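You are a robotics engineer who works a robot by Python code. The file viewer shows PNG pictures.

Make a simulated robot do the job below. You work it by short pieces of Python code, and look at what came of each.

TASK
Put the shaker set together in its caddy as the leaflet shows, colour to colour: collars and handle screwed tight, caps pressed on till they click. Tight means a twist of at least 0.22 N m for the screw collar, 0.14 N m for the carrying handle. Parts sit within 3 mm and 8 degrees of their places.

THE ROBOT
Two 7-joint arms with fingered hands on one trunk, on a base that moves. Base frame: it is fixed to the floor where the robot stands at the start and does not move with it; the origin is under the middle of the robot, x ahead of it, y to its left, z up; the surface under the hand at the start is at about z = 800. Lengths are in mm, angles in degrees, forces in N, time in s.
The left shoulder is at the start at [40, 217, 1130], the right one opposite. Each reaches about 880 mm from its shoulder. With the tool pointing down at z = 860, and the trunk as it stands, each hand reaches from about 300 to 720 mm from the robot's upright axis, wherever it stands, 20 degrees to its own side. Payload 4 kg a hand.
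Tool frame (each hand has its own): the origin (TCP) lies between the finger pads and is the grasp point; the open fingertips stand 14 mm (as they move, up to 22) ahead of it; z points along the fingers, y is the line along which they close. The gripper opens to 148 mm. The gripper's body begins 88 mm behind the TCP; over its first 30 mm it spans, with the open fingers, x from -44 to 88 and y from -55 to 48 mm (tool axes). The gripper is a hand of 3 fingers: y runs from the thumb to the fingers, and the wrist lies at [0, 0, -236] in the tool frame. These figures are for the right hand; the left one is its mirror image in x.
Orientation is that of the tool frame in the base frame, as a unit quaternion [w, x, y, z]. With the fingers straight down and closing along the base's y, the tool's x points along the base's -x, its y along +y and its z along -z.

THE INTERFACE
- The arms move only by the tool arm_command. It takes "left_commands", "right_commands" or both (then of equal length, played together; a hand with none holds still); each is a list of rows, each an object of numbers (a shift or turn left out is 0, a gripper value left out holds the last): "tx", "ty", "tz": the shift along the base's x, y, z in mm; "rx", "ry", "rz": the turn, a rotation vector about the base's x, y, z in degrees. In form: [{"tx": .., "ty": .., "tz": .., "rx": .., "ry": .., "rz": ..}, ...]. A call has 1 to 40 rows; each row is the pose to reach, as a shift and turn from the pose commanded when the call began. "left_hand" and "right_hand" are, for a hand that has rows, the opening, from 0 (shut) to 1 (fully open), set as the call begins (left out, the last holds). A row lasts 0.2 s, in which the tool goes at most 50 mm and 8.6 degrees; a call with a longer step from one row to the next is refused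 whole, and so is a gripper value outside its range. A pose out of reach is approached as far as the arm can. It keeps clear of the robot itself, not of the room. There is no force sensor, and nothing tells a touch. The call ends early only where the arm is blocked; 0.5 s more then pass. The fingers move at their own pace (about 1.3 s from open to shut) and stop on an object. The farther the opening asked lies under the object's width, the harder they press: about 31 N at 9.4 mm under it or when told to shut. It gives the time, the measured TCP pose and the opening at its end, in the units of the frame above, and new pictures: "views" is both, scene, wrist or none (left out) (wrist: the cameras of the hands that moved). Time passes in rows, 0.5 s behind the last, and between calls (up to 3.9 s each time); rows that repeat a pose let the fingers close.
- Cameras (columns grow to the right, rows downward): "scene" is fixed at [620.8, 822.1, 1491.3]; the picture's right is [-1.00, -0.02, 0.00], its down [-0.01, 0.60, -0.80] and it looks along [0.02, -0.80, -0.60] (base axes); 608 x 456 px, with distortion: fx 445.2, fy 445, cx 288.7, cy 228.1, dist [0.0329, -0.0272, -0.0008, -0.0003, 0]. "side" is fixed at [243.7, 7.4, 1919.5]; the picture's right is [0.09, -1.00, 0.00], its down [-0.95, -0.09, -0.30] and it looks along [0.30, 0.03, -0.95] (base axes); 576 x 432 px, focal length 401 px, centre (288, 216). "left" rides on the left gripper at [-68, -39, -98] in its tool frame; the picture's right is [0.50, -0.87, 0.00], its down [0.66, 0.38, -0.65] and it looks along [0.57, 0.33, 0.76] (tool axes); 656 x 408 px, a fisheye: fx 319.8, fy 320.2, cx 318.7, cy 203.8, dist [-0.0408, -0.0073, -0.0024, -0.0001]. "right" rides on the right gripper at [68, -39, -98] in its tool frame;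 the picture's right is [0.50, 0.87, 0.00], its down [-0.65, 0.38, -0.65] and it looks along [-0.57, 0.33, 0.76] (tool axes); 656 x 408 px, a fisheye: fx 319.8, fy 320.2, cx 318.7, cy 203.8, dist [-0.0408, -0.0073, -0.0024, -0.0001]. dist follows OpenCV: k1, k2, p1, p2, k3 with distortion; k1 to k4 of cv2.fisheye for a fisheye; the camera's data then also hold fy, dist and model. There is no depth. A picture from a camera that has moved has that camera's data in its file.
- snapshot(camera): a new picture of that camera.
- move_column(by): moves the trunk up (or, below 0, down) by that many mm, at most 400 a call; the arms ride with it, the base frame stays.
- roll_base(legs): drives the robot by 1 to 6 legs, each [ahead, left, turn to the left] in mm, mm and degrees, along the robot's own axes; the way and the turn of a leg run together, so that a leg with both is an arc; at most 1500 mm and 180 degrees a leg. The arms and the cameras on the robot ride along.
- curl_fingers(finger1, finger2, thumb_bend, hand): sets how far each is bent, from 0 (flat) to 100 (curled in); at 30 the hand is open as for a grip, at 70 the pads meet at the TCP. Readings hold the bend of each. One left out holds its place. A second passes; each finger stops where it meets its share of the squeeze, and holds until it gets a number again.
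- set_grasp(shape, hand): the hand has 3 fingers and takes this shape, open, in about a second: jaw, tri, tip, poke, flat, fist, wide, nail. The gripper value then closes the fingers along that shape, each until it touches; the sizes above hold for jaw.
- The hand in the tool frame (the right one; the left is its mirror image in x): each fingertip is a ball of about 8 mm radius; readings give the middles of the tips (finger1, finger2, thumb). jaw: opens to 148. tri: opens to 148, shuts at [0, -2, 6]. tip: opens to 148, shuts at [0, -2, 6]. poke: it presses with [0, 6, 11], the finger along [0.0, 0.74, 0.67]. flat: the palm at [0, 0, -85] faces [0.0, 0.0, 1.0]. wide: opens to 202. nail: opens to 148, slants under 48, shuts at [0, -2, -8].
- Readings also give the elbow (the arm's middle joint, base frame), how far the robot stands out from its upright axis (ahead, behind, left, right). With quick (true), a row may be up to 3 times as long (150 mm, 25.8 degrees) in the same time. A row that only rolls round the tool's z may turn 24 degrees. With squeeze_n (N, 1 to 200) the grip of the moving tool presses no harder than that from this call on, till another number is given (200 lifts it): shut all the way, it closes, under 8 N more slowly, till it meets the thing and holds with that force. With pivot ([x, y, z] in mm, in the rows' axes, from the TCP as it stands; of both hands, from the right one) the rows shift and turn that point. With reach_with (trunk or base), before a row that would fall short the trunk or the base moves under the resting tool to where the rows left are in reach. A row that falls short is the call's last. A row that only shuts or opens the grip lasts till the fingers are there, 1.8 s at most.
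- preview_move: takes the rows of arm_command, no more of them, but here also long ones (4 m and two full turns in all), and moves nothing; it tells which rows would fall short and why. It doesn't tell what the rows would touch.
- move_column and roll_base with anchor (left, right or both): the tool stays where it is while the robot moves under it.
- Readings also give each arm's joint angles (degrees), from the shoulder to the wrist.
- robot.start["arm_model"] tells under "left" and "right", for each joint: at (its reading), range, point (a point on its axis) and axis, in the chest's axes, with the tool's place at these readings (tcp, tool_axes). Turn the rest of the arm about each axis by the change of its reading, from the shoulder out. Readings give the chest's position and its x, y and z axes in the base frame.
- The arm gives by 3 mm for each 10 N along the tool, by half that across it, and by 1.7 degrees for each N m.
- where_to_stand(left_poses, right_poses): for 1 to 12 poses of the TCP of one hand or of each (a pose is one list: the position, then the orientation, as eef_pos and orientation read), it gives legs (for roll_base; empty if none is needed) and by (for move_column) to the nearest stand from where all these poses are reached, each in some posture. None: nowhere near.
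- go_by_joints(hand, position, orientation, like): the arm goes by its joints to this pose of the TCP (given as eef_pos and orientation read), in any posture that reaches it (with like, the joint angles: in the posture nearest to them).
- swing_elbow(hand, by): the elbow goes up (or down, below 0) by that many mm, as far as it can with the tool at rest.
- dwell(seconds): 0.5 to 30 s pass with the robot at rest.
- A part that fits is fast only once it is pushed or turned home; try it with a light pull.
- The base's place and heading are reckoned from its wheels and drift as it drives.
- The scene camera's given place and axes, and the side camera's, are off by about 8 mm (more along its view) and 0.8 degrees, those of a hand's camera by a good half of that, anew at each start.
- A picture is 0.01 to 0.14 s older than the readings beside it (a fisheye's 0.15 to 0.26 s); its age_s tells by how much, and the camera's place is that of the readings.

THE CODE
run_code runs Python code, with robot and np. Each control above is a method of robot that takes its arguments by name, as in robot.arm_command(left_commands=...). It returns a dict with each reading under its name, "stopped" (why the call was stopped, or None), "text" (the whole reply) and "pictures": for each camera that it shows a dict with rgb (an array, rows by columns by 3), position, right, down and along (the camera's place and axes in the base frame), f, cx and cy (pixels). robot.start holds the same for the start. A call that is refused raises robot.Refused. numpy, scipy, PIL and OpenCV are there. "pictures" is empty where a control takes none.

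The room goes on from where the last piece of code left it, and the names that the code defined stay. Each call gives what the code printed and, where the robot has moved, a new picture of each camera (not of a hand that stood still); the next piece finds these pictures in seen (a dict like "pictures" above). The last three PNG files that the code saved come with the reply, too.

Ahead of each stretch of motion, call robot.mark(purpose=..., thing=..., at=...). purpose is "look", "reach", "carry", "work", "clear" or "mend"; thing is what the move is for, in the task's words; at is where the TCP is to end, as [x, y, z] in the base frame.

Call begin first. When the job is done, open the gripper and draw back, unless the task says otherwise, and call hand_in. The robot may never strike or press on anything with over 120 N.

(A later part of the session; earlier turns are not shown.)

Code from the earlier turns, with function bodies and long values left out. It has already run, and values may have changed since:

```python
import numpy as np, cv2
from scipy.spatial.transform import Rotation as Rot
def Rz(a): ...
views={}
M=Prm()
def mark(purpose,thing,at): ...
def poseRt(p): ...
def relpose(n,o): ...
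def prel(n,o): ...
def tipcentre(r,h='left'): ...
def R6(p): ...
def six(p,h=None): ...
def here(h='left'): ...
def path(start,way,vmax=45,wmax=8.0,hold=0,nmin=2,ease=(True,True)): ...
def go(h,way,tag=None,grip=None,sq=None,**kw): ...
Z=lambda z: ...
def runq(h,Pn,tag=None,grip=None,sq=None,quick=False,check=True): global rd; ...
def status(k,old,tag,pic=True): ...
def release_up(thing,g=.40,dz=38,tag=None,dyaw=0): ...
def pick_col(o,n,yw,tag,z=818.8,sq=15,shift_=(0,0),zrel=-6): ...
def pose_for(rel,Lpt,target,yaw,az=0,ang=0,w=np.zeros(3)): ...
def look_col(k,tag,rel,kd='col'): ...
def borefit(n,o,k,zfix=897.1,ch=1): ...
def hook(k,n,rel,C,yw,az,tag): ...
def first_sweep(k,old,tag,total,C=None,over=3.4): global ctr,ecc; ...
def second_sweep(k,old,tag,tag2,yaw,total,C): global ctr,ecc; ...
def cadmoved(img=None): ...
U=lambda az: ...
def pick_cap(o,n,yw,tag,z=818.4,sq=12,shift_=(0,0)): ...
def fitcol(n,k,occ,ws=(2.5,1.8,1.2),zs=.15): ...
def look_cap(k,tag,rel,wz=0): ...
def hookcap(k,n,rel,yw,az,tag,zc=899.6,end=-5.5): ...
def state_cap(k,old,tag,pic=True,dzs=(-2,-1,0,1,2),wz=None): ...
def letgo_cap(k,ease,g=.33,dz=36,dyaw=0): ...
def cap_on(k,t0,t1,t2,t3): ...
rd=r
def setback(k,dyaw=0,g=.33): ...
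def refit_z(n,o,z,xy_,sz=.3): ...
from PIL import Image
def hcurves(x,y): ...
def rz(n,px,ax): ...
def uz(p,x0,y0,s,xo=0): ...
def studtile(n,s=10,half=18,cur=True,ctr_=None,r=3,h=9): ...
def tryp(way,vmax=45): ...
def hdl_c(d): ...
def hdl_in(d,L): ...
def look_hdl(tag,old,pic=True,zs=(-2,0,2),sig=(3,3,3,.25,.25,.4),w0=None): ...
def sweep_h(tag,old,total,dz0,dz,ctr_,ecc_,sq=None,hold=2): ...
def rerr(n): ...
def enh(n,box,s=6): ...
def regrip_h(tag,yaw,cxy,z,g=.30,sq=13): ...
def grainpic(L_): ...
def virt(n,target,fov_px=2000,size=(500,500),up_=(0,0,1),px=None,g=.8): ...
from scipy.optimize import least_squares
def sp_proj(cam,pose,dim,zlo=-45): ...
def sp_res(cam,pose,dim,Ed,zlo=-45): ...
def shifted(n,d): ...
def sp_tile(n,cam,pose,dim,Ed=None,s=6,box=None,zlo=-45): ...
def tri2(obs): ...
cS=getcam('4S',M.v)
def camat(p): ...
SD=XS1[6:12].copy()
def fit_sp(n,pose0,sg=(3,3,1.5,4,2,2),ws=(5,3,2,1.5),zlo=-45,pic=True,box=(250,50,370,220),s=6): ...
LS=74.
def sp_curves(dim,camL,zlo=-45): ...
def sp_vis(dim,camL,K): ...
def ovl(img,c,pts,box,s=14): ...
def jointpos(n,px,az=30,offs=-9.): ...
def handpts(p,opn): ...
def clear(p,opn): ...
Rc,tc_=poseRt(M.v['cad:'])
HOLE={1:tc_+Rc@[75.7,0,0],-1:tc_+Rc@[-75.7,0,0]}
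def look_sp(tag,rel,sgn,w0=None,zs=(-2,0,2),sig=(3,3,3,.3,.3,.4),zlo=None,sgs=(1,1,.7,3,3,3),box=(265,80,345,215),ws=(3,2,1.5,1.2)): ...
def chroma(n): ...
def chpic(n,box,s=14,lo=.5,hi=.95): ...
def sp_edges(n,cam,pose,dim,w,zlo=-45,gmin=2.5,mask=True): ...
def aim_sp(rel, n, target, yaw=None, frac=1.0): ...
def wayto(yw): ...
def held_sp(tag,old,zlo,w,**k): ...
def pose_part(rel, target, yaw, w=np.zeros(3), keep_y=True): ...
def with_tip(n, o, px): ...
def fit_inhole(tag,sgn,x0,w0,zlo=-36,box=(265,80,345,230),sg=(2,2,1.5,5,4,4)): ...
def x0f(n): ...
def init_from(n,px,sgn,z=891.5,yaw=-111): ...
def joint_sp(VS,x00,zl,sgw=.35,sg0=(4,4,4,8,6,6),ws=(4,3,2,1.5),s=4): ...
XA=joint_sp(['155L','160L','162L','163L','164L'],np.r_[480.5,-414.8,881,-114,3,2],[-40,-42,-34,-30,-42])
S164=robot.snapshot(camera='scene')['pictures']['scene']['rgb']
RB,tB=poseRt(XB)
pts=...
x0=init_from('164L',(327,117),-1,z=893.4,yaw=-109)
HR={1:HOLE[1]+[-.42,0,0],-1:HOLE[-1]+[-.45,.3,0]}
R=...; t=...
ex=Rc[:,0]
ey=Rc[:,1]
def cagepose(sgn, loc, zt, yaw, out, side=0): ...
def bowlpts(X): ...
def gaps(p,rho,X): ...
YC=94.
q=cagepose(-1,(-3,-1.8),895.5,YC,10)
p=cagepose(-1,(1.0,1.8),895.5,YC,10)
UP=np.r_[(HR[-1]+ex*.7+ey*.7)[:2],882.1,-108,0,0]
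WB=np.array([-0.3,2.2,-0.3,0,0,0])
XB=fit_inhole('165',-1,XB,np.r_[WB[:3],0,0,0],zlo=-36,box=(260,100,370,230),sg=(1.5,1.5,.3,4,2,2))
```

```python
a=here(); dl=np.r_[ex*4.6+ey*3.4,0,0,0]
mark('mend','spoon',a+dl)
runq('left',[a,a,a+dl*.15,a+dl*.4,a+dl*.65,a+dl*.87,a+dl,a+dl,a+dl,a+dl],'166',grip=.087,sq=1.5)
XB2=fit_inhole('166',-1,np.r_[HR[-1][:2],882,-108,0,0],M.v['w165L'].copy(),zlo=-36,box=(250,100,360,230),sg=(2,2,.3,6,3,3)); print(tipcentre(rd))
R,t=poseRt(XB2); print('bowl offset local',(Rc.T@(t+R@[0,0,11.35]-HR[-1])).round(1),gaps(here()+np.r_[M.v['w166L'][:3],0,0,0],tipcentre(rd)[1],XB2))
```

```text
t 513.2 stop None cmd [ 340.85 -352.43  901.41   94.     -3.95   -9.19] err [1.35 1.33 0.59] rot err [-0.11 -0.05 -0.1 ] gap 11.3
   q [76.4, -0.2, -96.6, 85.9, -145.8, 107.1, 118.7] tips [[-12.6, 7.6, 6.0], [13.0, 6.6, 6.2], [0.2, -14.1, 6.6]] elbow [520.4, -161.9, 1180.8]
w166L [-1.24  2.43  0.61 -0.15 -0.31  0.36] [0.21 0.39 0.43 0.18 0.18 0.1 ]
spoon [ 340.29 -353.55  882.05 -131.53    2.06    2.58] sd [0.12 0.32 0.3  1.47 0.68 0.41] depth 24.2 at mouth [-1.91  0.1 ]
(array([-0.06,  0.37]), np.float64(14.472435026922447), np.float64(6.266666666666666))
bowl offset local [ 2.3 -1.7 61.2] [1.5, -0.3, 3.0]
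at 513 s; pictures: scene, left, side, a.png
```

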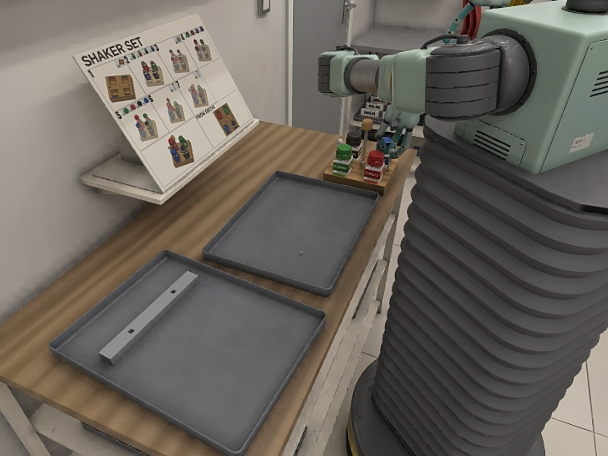

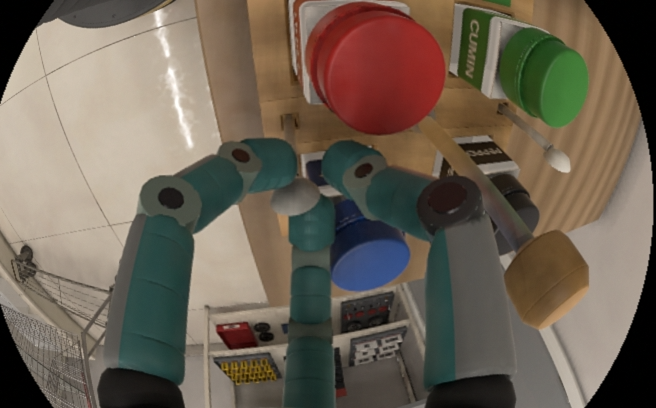

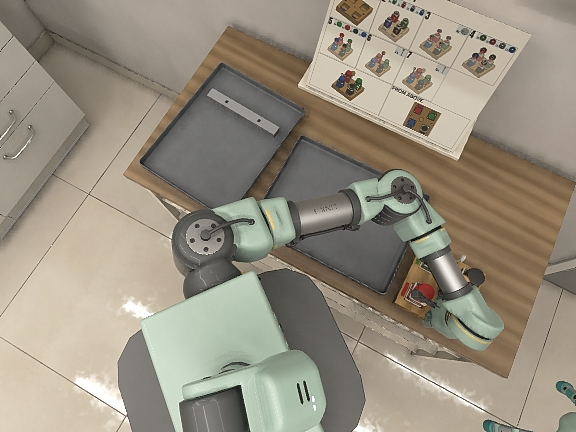

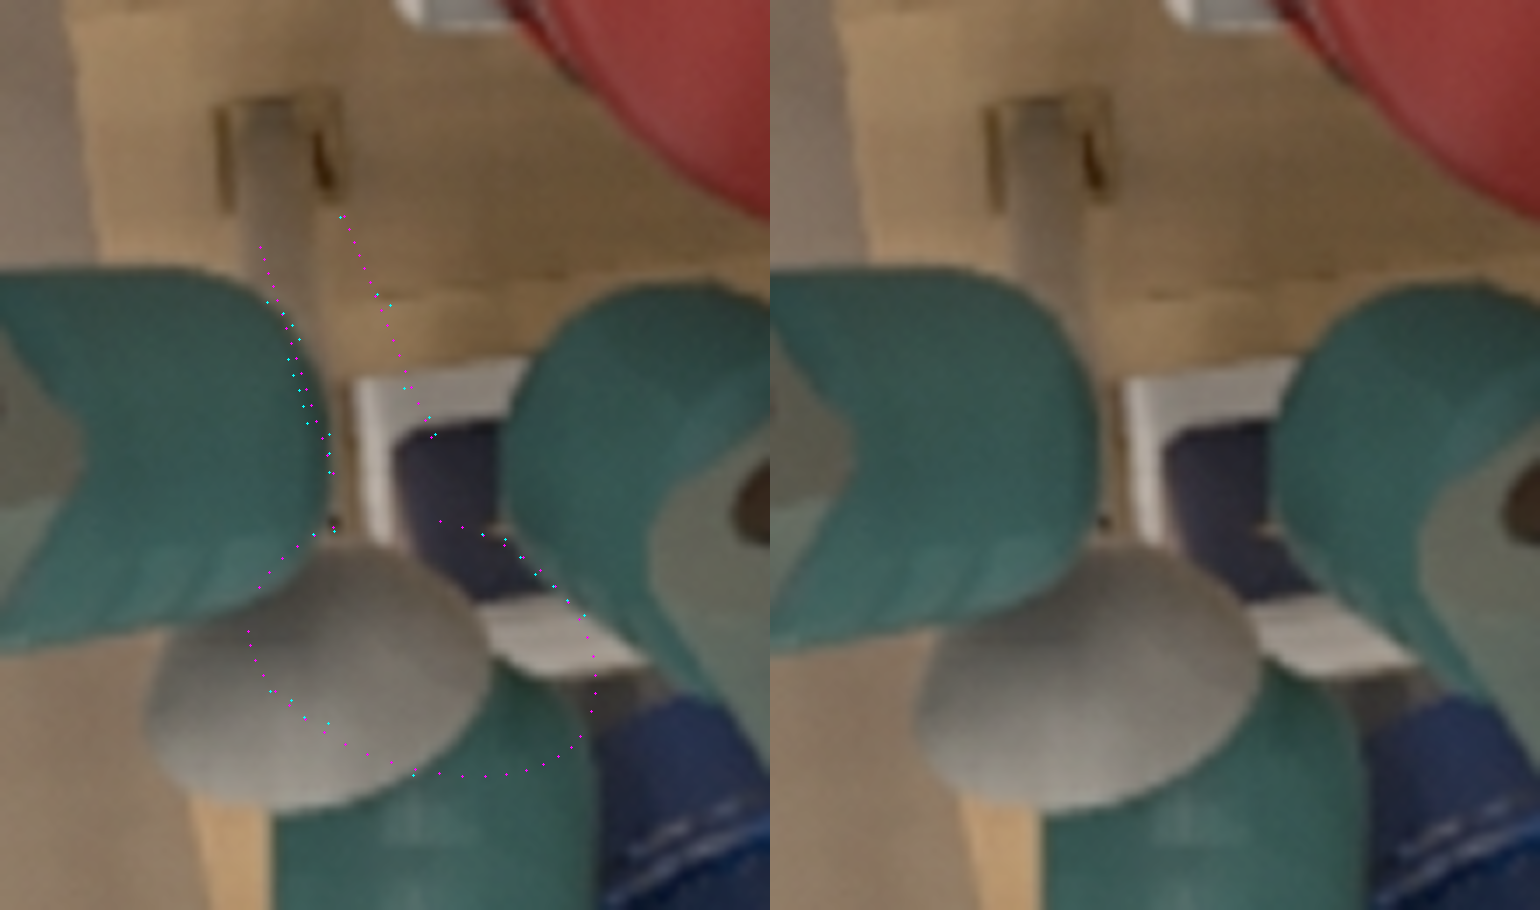

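```python
x0=init_from('166L',(295.3,196),-1,z=893.4,yaw=-100)
XB2=fit_inhole('166',-1,x0,M.v['w166L'].copy(),zlo=-40,box=(250,100,360,230),sg=(2,2,.3,8,3,3))
R,t=poseRt(XB2); print('bowl offset local',(Rc.T@(t+R@[0,0,11.35]-HR[-1])).round(1),gaps(here()+np.r_[M.v['w166L'][:3],0,0,0],14.4,XB2))
M.add('spx:h166',XB2,[1]*6); prel('166L','spx:h166'); R,t=relpose('166L','spx:h166'); print('tips in spoon frame',[(R.T@(np.array(p)-t)-[0,0,SD[4]]).round(1) for p in rd['left_fingertips']])
```

```text
w166L [-1.11  2.44 -0.05 -0.24 -0.44  0.3 ] [0.21 0.39 0.39 0.19 0.17 0.1 ]
spoon [ 333.85 -351.19  882.   -101.23   -0.86   -4.03] sd [0.14 0.26 0.33 1.44 0.59 0.38] depth 24.2 at mouth [-2.24 -0.23]
bowl offset local [-6.  -2.1 61.1] [1.0, 0.1, 5.5]
in tool [-0.83  9.02 18.14] axis [ 3.67 -5.34 -0.  ] yaw 164.28
tips in spoon frame [array([-12.2,  -3.1,   0.1]), array([12.2,  4.7,  1.6]), array([-5.7, 21.2,  2.3])]
at 513 s; pictures: a.png
```

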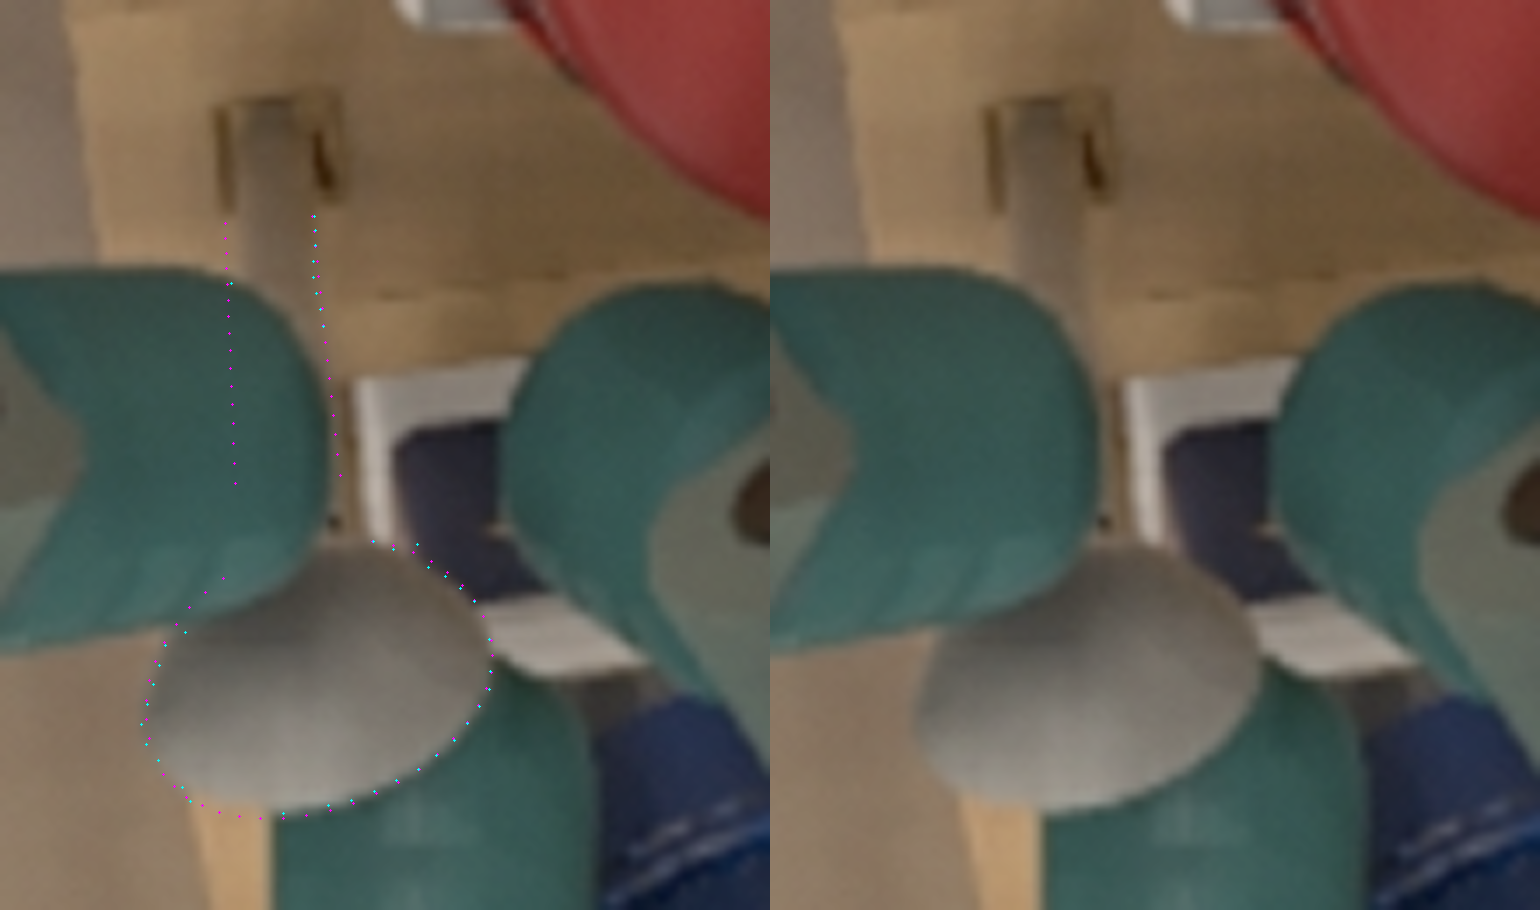

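```python
a=here(); runq('left',[a]*4,'167',grip=.05,sq=1.5); print(tipcentre(rd))
x0=XB2.copy(); x0[:2]+=ex[:2]*1.2; x0[3]+=4
XB3=fit_inhole('167',-1,x0,M.v['w166L'].copy(),zlo=-40,box=(250,100,360,230),sg=(2,2,.3,8,3,3))
def rep(X,tag,sgn):
    R,t=poseRt(X); print('bowl offset local',(Rc.T@(t+R@[0,0,11.35]-HR[sgn])).round(1),'facing',X[3].round(1))
    M.add('spx:h'+tag,X,[1]*6); prel(tag+'L','spx:h'+tag); R,t=relpose(tag+'L','spx:h'+tag); print('tips in spoon frame',[(R.T@(np.array(p)-t)-[0,0,SD[4]]).round(1) for p in views[tag+'L']['rd']['left_fingertips']])
rep(XB3,'167',-1)
```

```text
t 514.2 stop None cmd [ 340.85 -352.43  901.41   94.     -3.95   -9.19] err [1.25 1.33 0.49] rot err [-0.11 -0.05 -0.1 ] gap 9.8
   q [76.4, -0.2, -96.6, 85.8, -145.8, 107.1, 118.7] tips [[-10.8, 6.3, 5.0], [11.3, 6.0, 4.6], [0.1, -11.4, 6.0]] elbow [520.4, -161.9, 1180.8]
(array([0.18, 0.85]), np.float64(12.254567078965476), np.float64(5.2))
w167L [-1.07  2.17 -0.   -0.24 -0.43  0.3 ] [0.23 0.38 0.38 0.18 0.17 0.1 ]
spoon [ 334.96 -351.29  881.95  -90.4    -0.81   -4.95] sd [0.12 0.25 0.29 1.11 0.53 0.33] depth 24.3 at mouth [-0.28 -0.28]
bowl offset local [-5.1 -1.8 61. ] facing -90.4
in tool [-0.94  7.97 18.39] axis [ 3.65 -4.41 -0.  ] yaw 175.05
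tips in spoon frame [array([-10.7,  -0.2,   1.5]), array([11.2,  1.8,  3.3]), array([-1.3, 18.3,  2.5])]
at 514 s; pictures: scene, side, a.png
```

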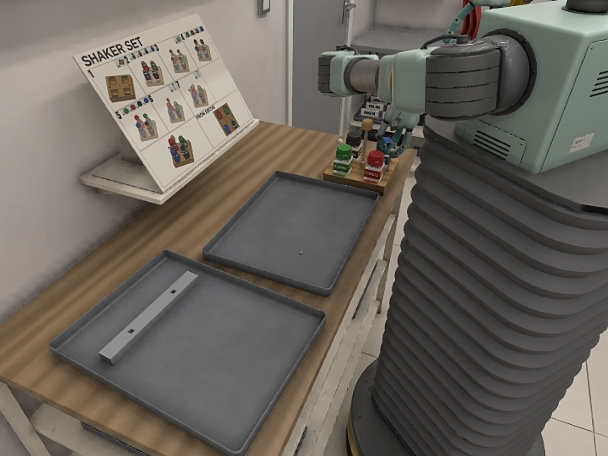

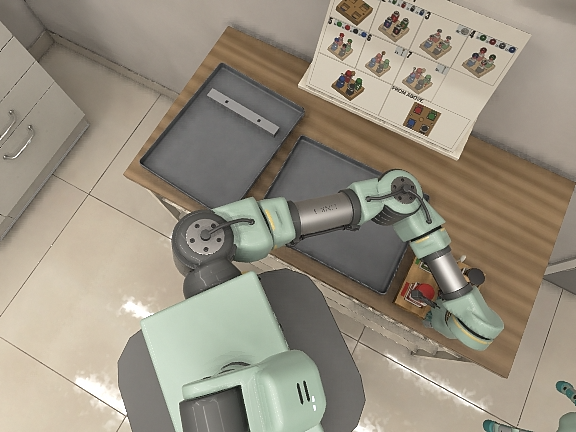

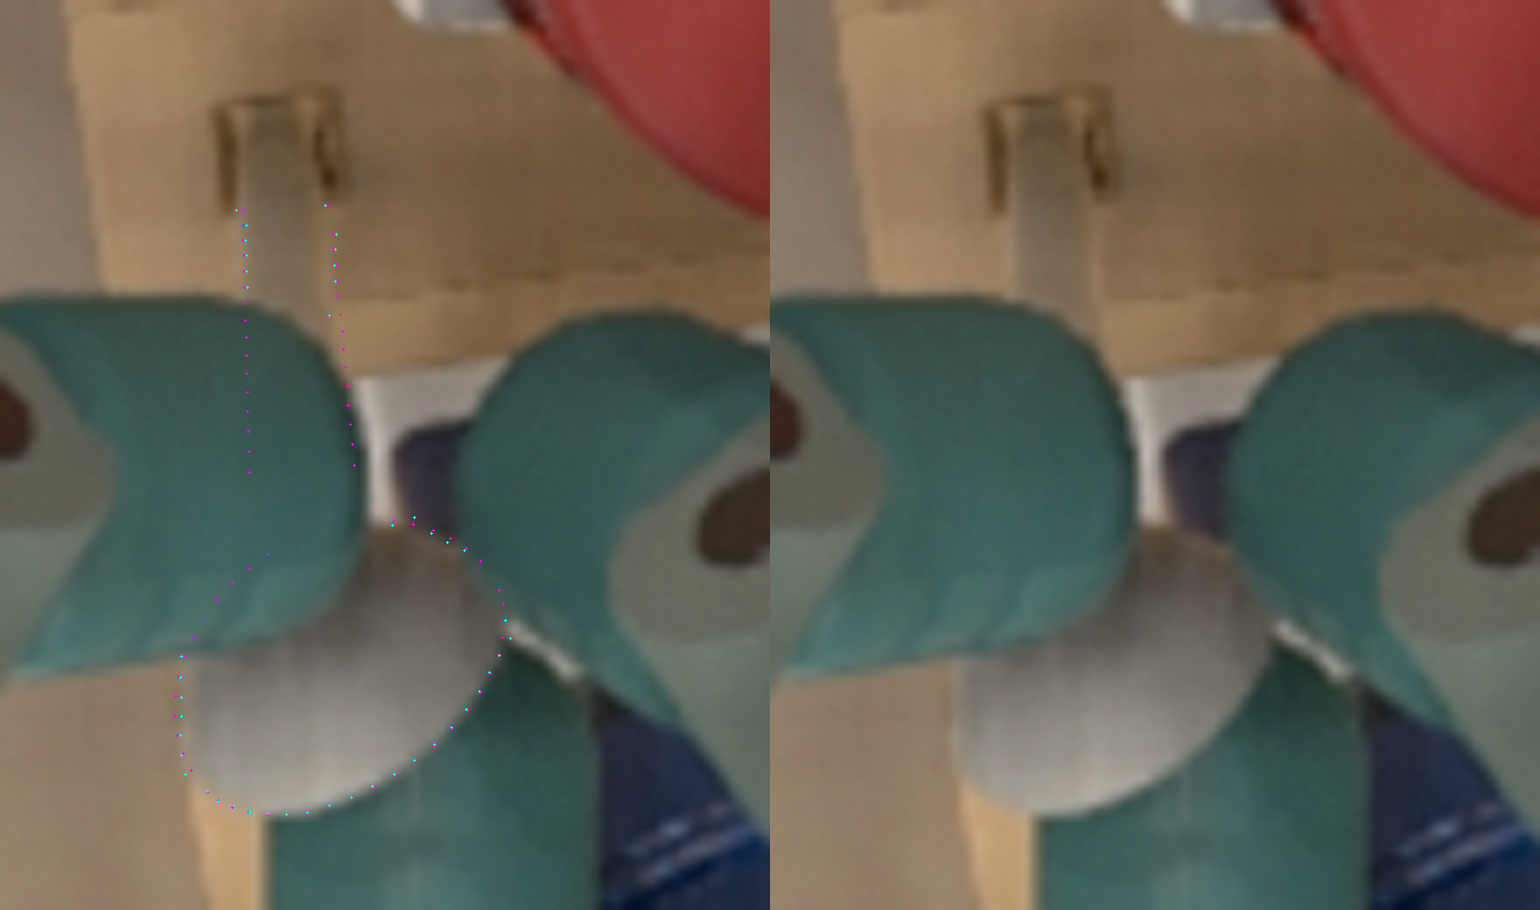

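```python
def move_bowl(tag,sgn,loc,dyaw,tilt=None):
    n=tag+'L'; a=here(); R,t=relpose(n,'spx:h'+tag); Bt=t+R@[0,0,SD[4]]; Rw,tw=poseRt(M.v['spx:h'+tag]); Bw=tw+Rw@[0,0,SD[4]]
    T_=HR[sgn]+ex*loc[0]+ey*loc[1]; T_[2]=Bw[2]+.15; out=[]
    for f_ in (.08,.25,.5,.75,.92,1):
        b=a.copy(); b[3]+=dyaw*f_
        if tilt is not None: b[4:]+=(np.array(tilt)-a[4:])*f_
        b[:3]=a[:3]+R6(a)@Bt+(T_-Bw)*f_-R6(b)@Bt; out.append(b)
    return out
rows=move_bowl('167',-1,(0.9,0.6),-22.5); wv=np.r_[M.v['w167L'][:3],0,0,0]
print(rows[-1].round(1),clear(rows[-1]+wv,.05),clear(rows[-1]+wv,.3),clear(rows[-1]+wv+Z(20),.3))
assert min(clear(rows[-1]+wv,.05).values())>1.5
mark('mend','spoon',rows[-1]); runq('left',rows+[rows[-1]]*2,'168')
x0=np.r_[HR[-1][:2],882,-113,0,0]
XB4=fit_inhole('168',-1,x0,M.v['w167L'].copy(),zlo=-36,box=(250,100,360,230),sg=(2,2,.3,8,3,3)); rep(XB4,'168',-1)
```

```text
[ 346.9 -355.3  901.7   71.5   -3.9   -9.2] {'knob': 5.8, 'shaft': 15.9, 'red': 13.6, 'blue': 10.3} {'knob': 3.0, 'shaft': 13.3, 'red': 13.8, 'blue': 10.1} {'knob': 2.3, 'shaft': 17.7, 'red': 15.9, 'blue': 15.4}
t 516.0 stop None cmd [ 346.85 -355.29  901.68   71.5    -3.95   -9.19] err [1.05 1.79 1.12] rot err [ 0.   -0.28  0.2 ] gap 9.8
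   q [79.1, -0.2, -100.2, 85.3, -140.7, 102.4, 98.9] tips [[-10.8, 6.3, 5.0], [11.3, 6.0, 4.6], [0.1, -11.4, 6.0]] elbow [520.5, -162.7, 1194.8]
w168L [-0.14  2.48  0.55 -0.04 -0.15  0.27] [0.29 0.34 0.34 0.2  0.2  0.09]
spoon [ 340.4  -351.66  881.93 -110.34   -0.      2.16] sd [0.19 0.19 0.3  0.99 0.47 0.61] depth 24.3 at mouth [-1.4  0.1]
bowl offset local [ 1.4  0.4 61. ] facing -110.3
in tool [ 0.6   9.82 18.88] axis [  0.12 -12.08  -0.  ] yaw 177.99
tips in spoon frame [array([-11.4,   0.1,   2.9]), array([10.6,  1.1,  3.4]), array([-1.2, 18. ,  5.7])]
at 516 s; pictures: scene, left, side, a.png
```

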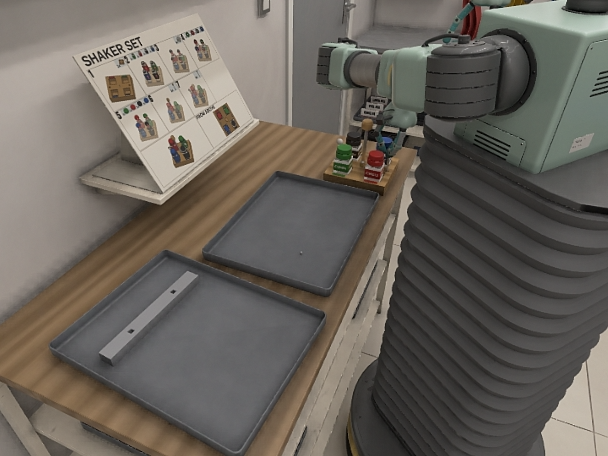

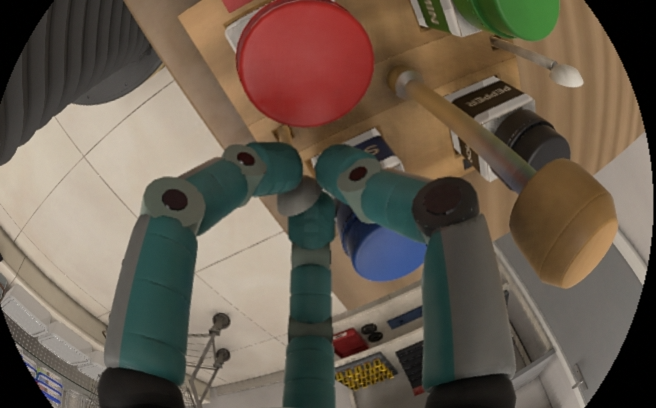

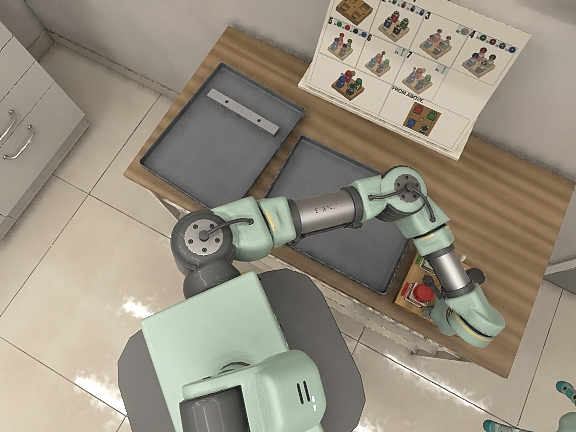

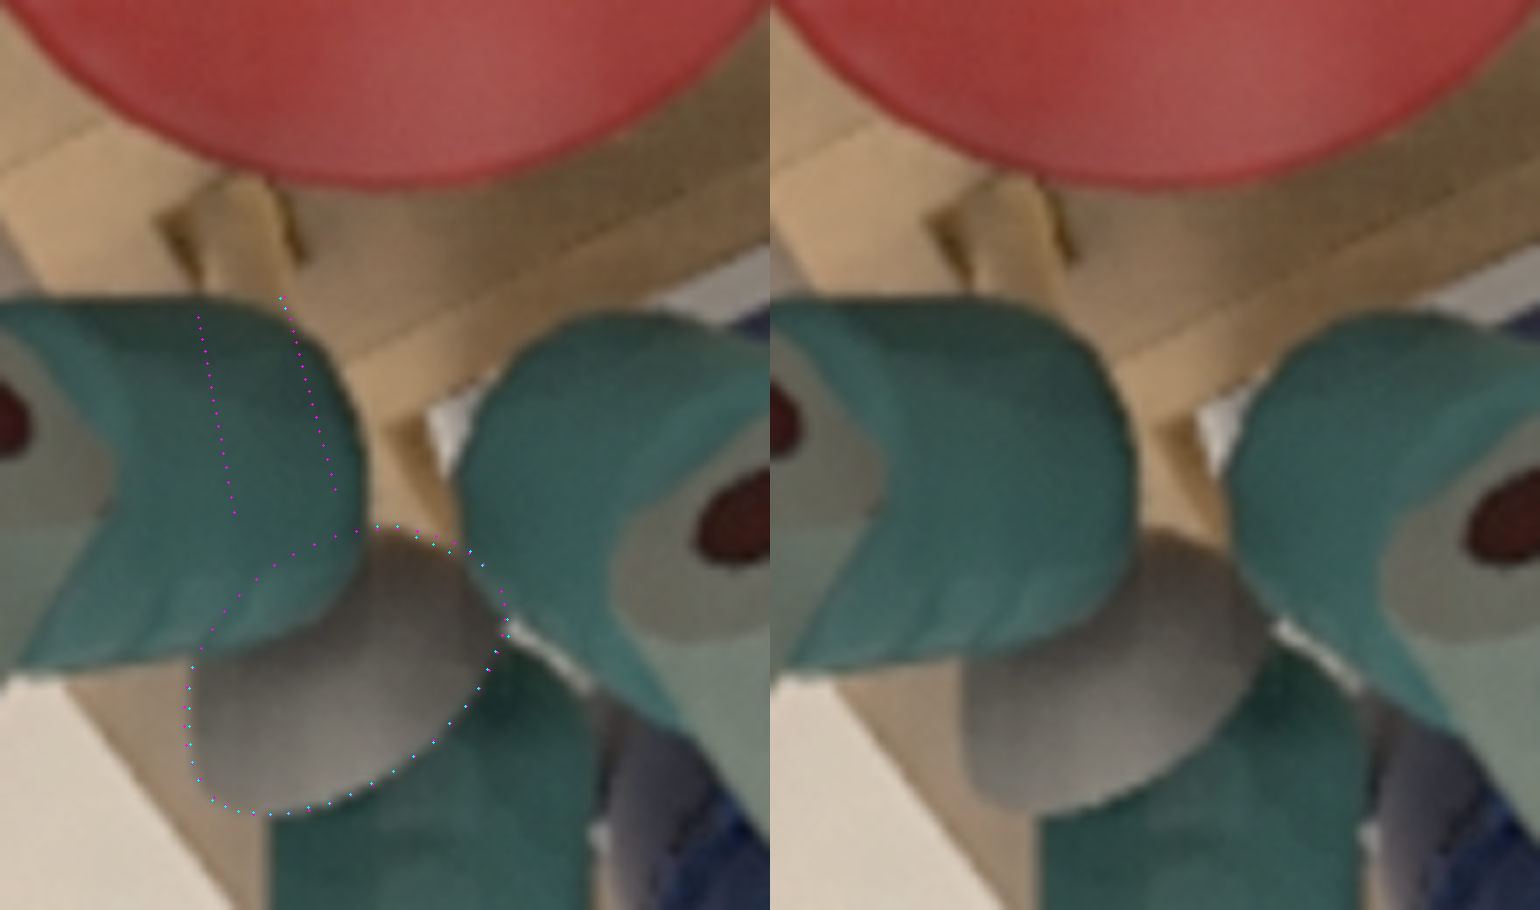

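```python
a=here(); mark('clear','spoon',a+Z(40)); runq('left',[a]*5,'169',grip=.09); print(tipcentre(rd))
XB5=fit_inhole('169',-1,np.r_[XB4[:4],0,0],M.v['w168L'].copy(),zlo=-44,box=(250,100,360,230),sg=(2,2,.3,8,3,3)); rep(XB5,'169',-1)
```

```text
t 517.2 stop None cmd [ 346.85 -355.29  901.68   71.5    -3.95   -9.19] err [1.05 1.79 1.42] rot err [-0.06 -0.19  0.19] gap 13.0
   q [79.2, -0.2, -100.2, 85.3, -140.6, 102.4, 98.8] tips [[-12.3, 6.8, 5.8], [12.4, 7.2, 5.8], [-0.1, -13.9, 4.3]] elbow [523.8, -162.8, 1195.8]
(array([0.16, 0.2 ]), np.float64(14.100891682335947), np.float64(5.3))
w169L [ 0.35  2.2   0.77  0.01 -0.15  0.1 ] [0.29 0.33 0.33 0.19 0.2  0.09]
spoon [ 340.4  -352.12  881.93 -108.92    0.12    0.58] sd [0.17 0.17 0.29 0.94 0.41 0.41] depth 24.3 at mouth [ 0.06 -0.25]
bowl offset local [ 1.3 -0.2 61. ] facing -108.9
in tool [ 0.97 10.27 19.03] axis [  0.69 -10.63  -0.  ] yaw 179.45
tips in spoon frame [array([-13.4,   0.8,   2.1]), array([11.3,  0.6,  2.4]), array([-1.5, 21. ,  7.6])]
at 517 s; pictures: scene, left, side, a.png
```

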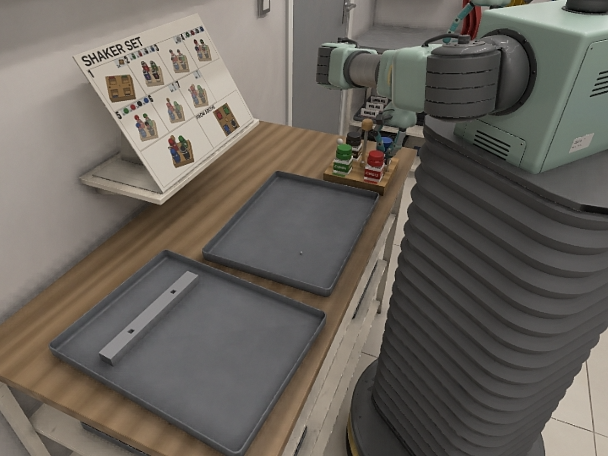

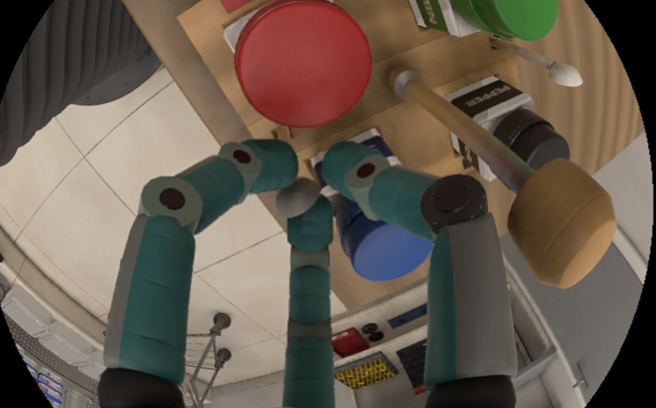

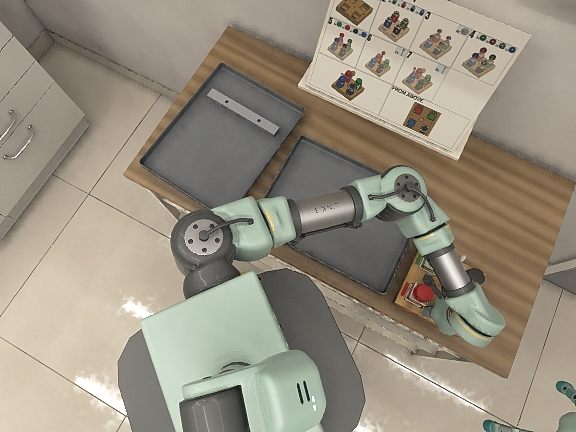

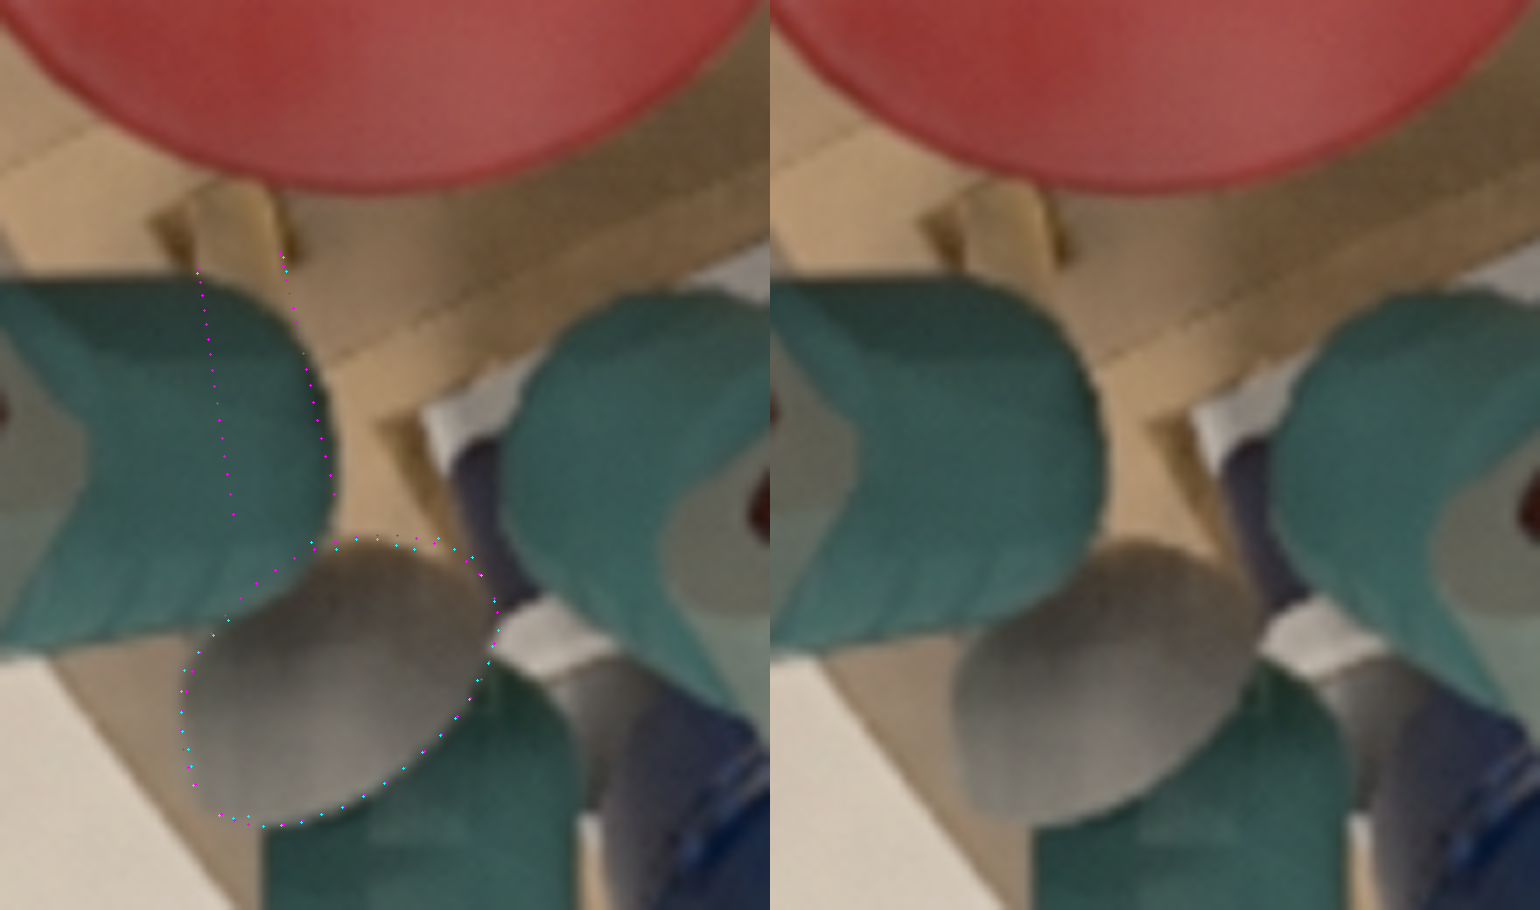

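```python
a=here(); wv=np.r_[M.v['w169L'][:3],0,0,0]; EX=np.r_[ex,0,0,0]
st=[(0,0),(-1.2,.3),(-2.5,2),(-3.5,7),(-4.5,15),(-6,24),(-9,33),(-12,41),(-13,44)]
for sx,dz in st[1:]: print(sx,dz,clear(a+wv+EX*sx+Z(dz),.36),gaps(a+wv+EX*sx+Z(dz),18,XB5))
rows=[a+EX*sx+Z(dz) for sx,dz in st]; rows+=[rows[-1]]*3
runq('left',rows,'170',grip=.14,sq=6)
XB6=fit_inhole('170',-1,XB5,M.v['w169L'].copy(),zlo=-44,box=(260,60,370,190),sg=(3,3,.3,8,3,3)); rep(XB6,'170',-1)
```

```text
-1.2 0.3 {'knob': 2.1, 'shaft': 12.8, 'red': 13.2, 'blue': 10.4} [5.6, 2.6, 7.0]
-2.5 2 {'knob': 3.1, 'shaft': 14.0, 'red': 13.9, 'blue': 11.9} [6.1, 2.5, 6.4]
-3.5 7 {'knob': 4.0, 'shaft': 15.3, 'red': 14.5, 'blue': 13.7} [7.3, 2.5, 7.7]
-4.5 15 {'knob': 5.0, 'shaft': 18.5, 'red': 16.2, 'blue': 16.0} [10.8, 4.7, 11.9]
-6 24 {'knob': 6.5, 'shaft': 22.9, 'red': 20.3, 'blue': 20.3} [16.6, 11.4, 18.1]
-9 33 {'knob': 9.9} [24.2, 19.8, 24.7]
-12 41 {'knob': 15.6} [31.5, 27.8, 31.2]
-13 44 {'knob': 17.6} [34.3, 30.8, 33.9]
t 520.0 stop None cmd [ 334.91 -350.16  945.68   71.5    -3.95   -9.19] err [1.99 1.76 0.42] rot err [-0.15 -0.25  0.12] gap 18.8
   q [83.7, -0.7, -98.3, 89.1, -138.2, 106.5, 99.7] tips [[-15.1, 8.5, 5.7], [15.3, 9.4, 6.2], [0.2, -18.1, 6.3]] elbow [523.1, -167.6, 1222.5]
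w170L [ 0.14  2.53  0.23 -0.07 -0.18  0.12] [0.46 0.42 0.45 0.2  0.19 0.1 ]
spoon [ 340.36 -351.78  881.94 -110.88   -0.15    0.41] sd [0.12 0.15 0.3  1.02 0.41 0.33] depth 24.3 at mouth [ 0.18 -0.16]
bowl offset local [ 1.1  0.2 61.1] facing -110.9
in tool [ 1.34  5.04 64.12] axis [  0.55 -10.44  -0.  ] yaw 177.52
tips in spoon frame [array([-16.4, -14.8,  45.3]), array([ 14. , -14.3,  44.9]), array([-2.2, 12.1, 49.7])]
at 520 s; pictures: scene, left, side, a.png
```

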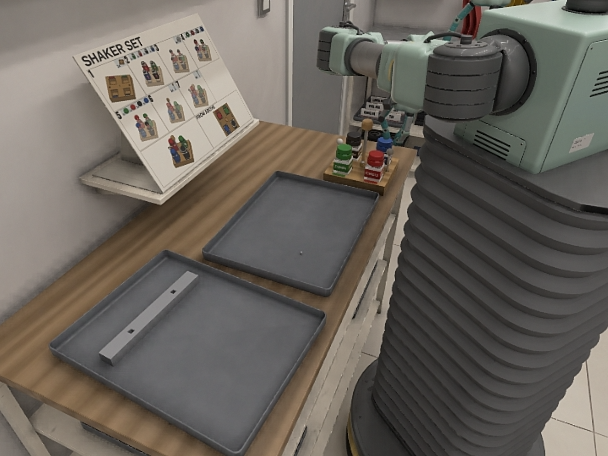

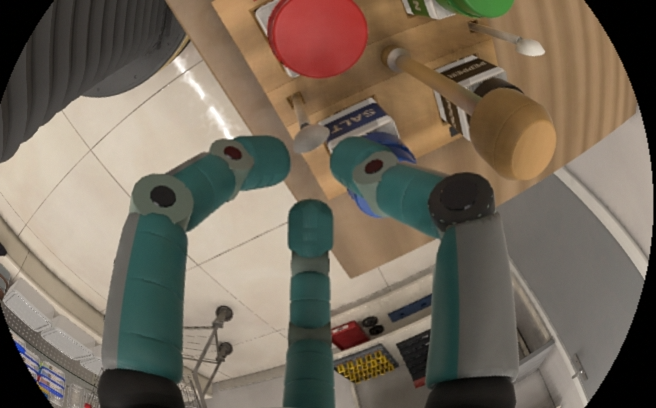

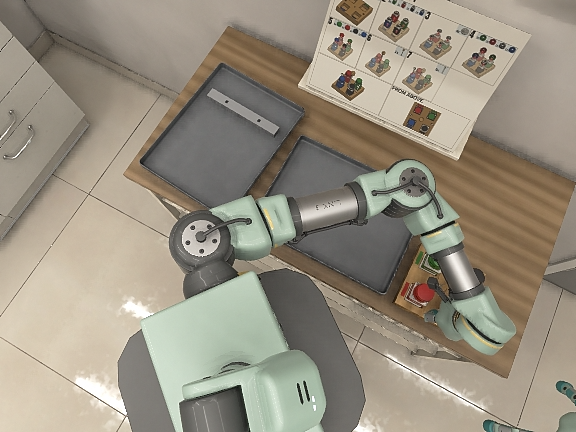

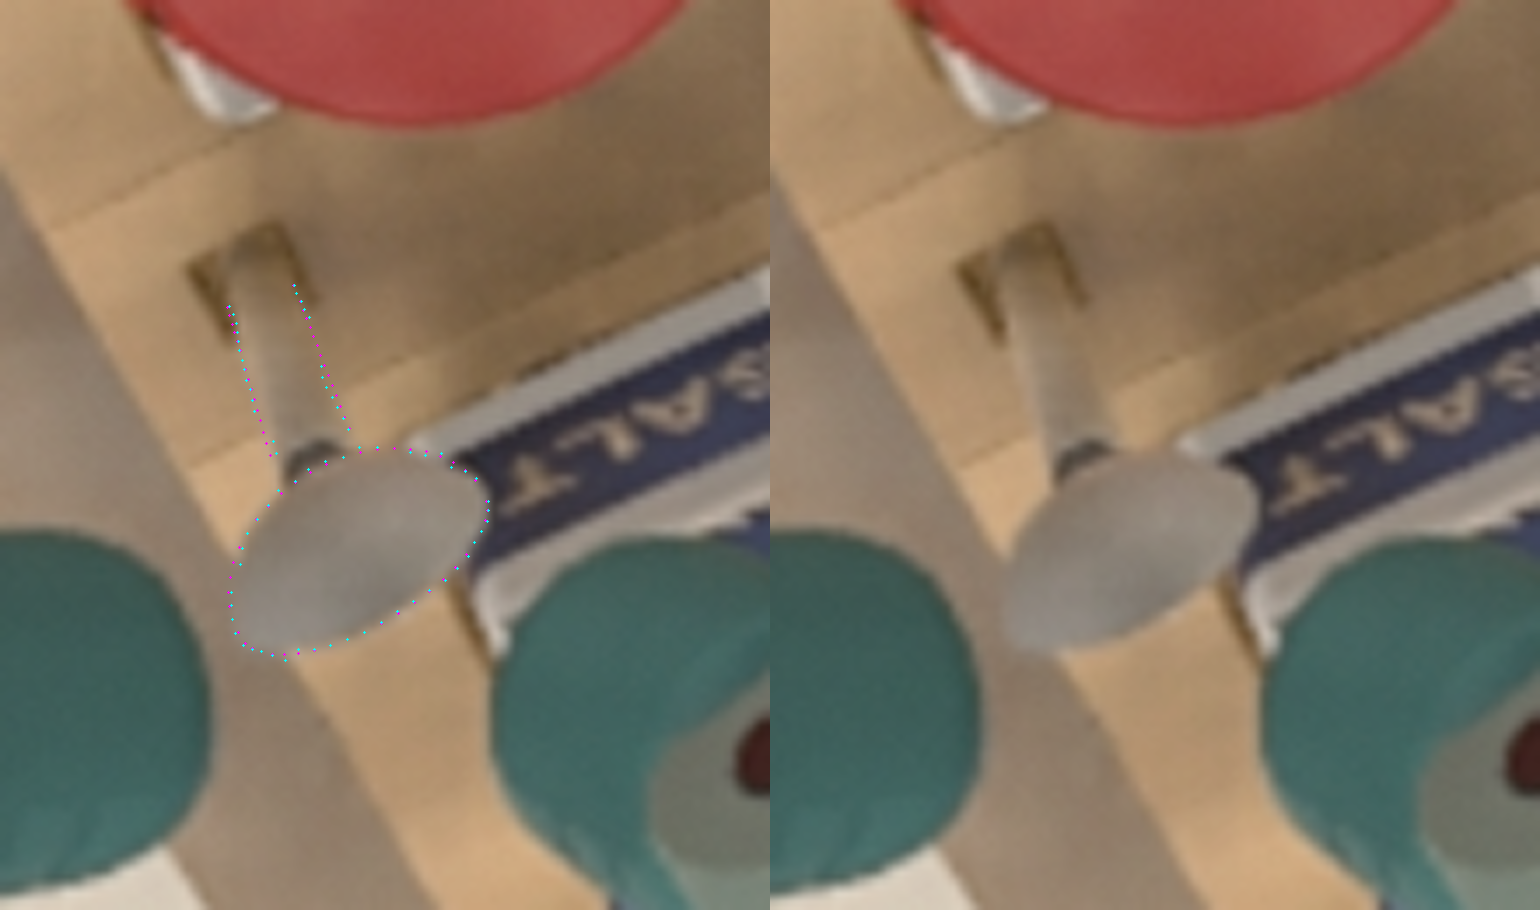

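```python
XA=joint_sp(['155L','165L','168L','170L','164L'],XA,[-40,-40,-40,-42,-42],ws=(3,2,1.5))
R,t=poseRt(XA)
for nm,z_ in(('bottom',-LS),('mouth',HOLE[1][2]-t[2]),('middle',-26),('bowl',11.35)): print(nm,(Rc.T@(t+R@[0,0,z_]-HR[1])).round(2))
BA=t+R@[0,0,11.35]
def pinchpose(sgn,B,yaw,out,Bt=(0,8.3,7.5)):
    v=np.cross([0,0,1.],sgn*ex)*out; p=np.r_[0,0,0,yaw,v[:2]]; p[:3]=B-R6(p)@np.array(Bt); return p
for yw in (67,-113):
  for out in (0,6,10,14):
    q=pinchpose(1,BA,yw,out); p=pinchpose(1,np.r_[HR[1][:2],BA[2]],yw,out,(0,7.2,7.5))
    print(yw,out,'entry',clear(q,.36),gaps(q,18,XA),'end',clear(p,.05),clear(p,.36))
```

```text
[ 480.86 -414.66  882.19 -117.17    2.29    2.23] sd [0.25 0.28 0.28 0.48 0.57 0.56] [ 0.1  0.  -0.1 -0.1 -0.1  0.1 -0.   0.1 -0.1  0.  -0.   0.   0.1 -0.   0.1]
bottom [ -0.4   -0.39 -23.89]
mouth [ 0.84 -0.91  0.08]
middle [ 2.07 -1.42 24.03]
bowl [ 3.98 -2.22 61.32]
67 0 entry {'green': -1.3, 'black': -3.5} [4.3, 3.8, 8.3] end {'green': -1.8, 'black': -1.8} {'green': -5.2, 'black': -5.2}
67 6 entry {'green': 0.2, 'black': -1.9} [4.3, 3.8, 8.3] end {'green': -0.5, 'black': -0.5} {'green': -3.7, 'black': -3.7}
67 10 entry {'green': 1.3, 'black': -0.8} [4.3, 3.8, 8.3] end {'green': 0.4, 'black': 0.4} {'green': -2.7, 'black': -2.7}
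67 14 entry {'green': 2.3, 'black': 0.3} [4.3, 3.8, 8.3] end {'green': 1.3, 'black': 1.3} {'green': -1.7, 'black': -1.7}
-113 0 entry {'knob': -1.8, 'shaft': 6.2, 'green': 13.2, 'black': 11.7} [3.7, 4.4, 7.6] end {'knob': -2.3, 'shaft': 6.6, 'green': 9.5, 'black': 9.7} {'knob': -4.8, 'shaft': 3.1, 'green': 9.7, 'black': 9.9}
-113 6 entry {'knob': 2.1, 'shaft': 11.3, 'green': 14.5, 'black': 12.9} [3.7, 4.4, 7.6] end {'knob': 2.4, 'shaft': 11.6, 'green': 10.7, 'black': 10.9} {'knob': -0.5, 'shaft': 8.2, 'green': 11.0, 'black': 11.2}
-113 10 entry {'knob': 4.3, 'shaft': 15.0, 'green': 15.4, 'black': 13.2} [3.7, 4.4, 7.6] end {'knob': 5.0, 'shaft': 15.2, 'green': 11.5, 'black': 11.6} {'knob': 1.4, 'shaft': 12.0, 'green': 11.8, 'black': 12.0}
-113 14 entry {'knob': 8.0, 'shaft': 19.0, 'green': 16.2, 'black': 13.5} [3.7, 4.4, 7.7] end {'knob': 8.1, 'shaft': 19.0, 'green': 12.3, 'black': 12.4} {'knob': 4.9, 'shaft': 15.9, 'green': 12.5, 'black': 12.6}
at 520 s; pictures: h1.png
```

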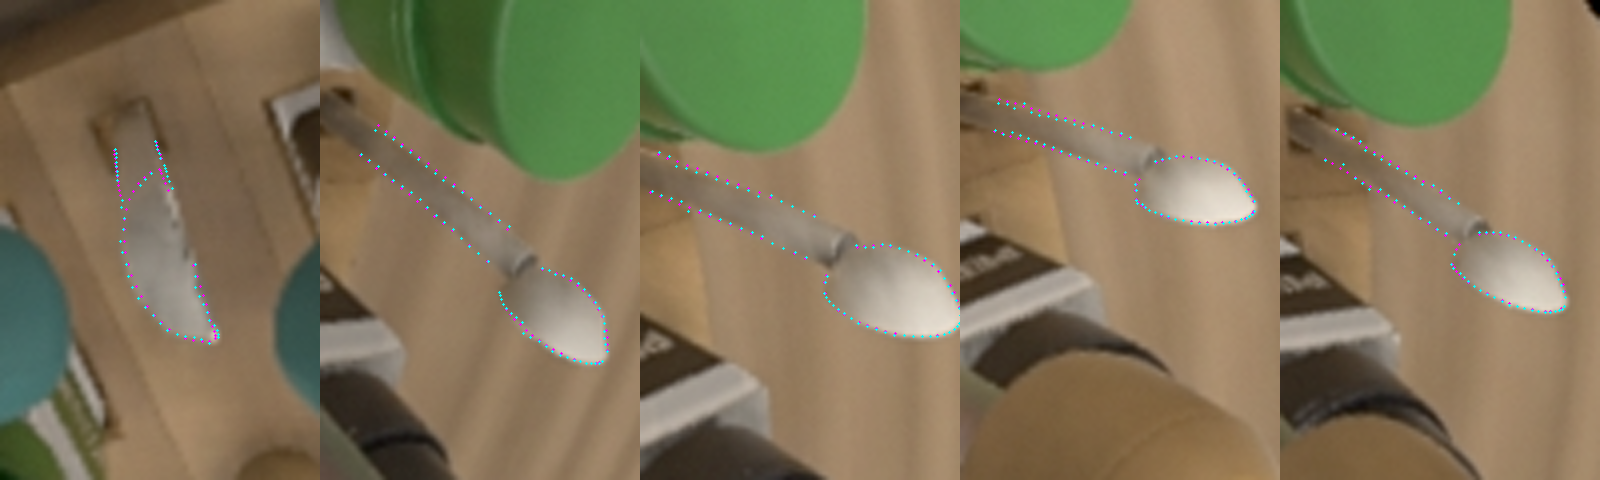

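```python
YA=4.; BtA=np.array([-.866,-.5,0])
q=pinchpose(1,BA,YA,13,BtA*8.5+[0,0,7.5]); WA=np.array([-0.4,2.5,0.4,0,0,0]); a=here()
print(q.round(1),clear(q,.36),gaps(q,18,XA))
hv=q-WA+Z(22)+EX*1.5
w1=a+Z(48)+EX*2; w1[3]=66; w1[4:]*=.85
w2=np.r_[M.v['cad:'][:2]-[0,2],1012,38,0,0]
w3=hv+Z(62)+EX*1; w3[3]=10; w3[4:]*=.8
way=[tuple(w1),tuple(w2),tuple(w3),tuple(hv)]
Pn=path(here(),way,vmax=28); mn=[]
for p_,q_ in zip(np.vstack([a,Pn[:-1]]),Pn):
    mn.append(min(min(clear(p_+(q_-p_)*f_+WA,.36).values(),default=25) for f_ in(.33,.67,1)))
print(mn); assert min(mn)>5
mark('mend','spoon',q-WA); go('left',way,tag='171',vmax=28,hold=2)
XA2=fit_inhole('171',1,XA,np.r_[WA[:3],0,0,0],zlo=-40,box=(260,70,360,200),sg=(1.5,1.5,.3,4,2,2)); rep(XA2,'171',1)
```

```text
[ 475.4 -412.1  902.7    4.     5.1   11.9] {'knob': 6.7, 'shaft': 17.7, 'green': 16.9, 'black': 12.4} [4.4, 8.1, 3.8]
[19.2, 22.7, 25, 22.6, 19.2, 20.3, 20.3, 17.9, 18.4, 25, 16.3, 9.5, 8.2]
t 523.9 stop None cmd [ 477.19 -415.23  924.34    4.      5.13   11.95] err [-0.49  0.43 -0.04] rot err [-0.02  0.17  0.16] gap 18.8
   q [82.3, 3.2, -99.1, 42.6, -104.8, 96.9, -17.4] tips [[-15.1, 8.5, 5.7], [15.3, 9.4, 6.2], [0.2, -18.1, 6.3]] elbow [544.6, -155.1, 1216.8]
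w171L [ 0.41  1.81 -0.11 -0.    0.14  0.14] [0.28 0.29 0.26 0.15 0.18 0.1 ]
spoon [ 480.92 -414.86  882.15 -117.7     2.25    3.3 ] sd [0.33 0.17 0.29 0.56 0.57 1.1 ] depth 24.0 at mouth [-1.06 -1.27]
bowl offset local [ 4.3 -2.3 61.3] facing -117.7
in tool [-11.63  -5.97  40.15] axis [ 8.52  3.45 -0.  ] yaw -121.62
tips in spoon frame [array([-15.1,   0.8,  23. ]), array([  0.1, -25.2,  27.1]), array([15.6,  1.8, 23.1])]
at 524 s; pictures: scene, left, side, a.png
```

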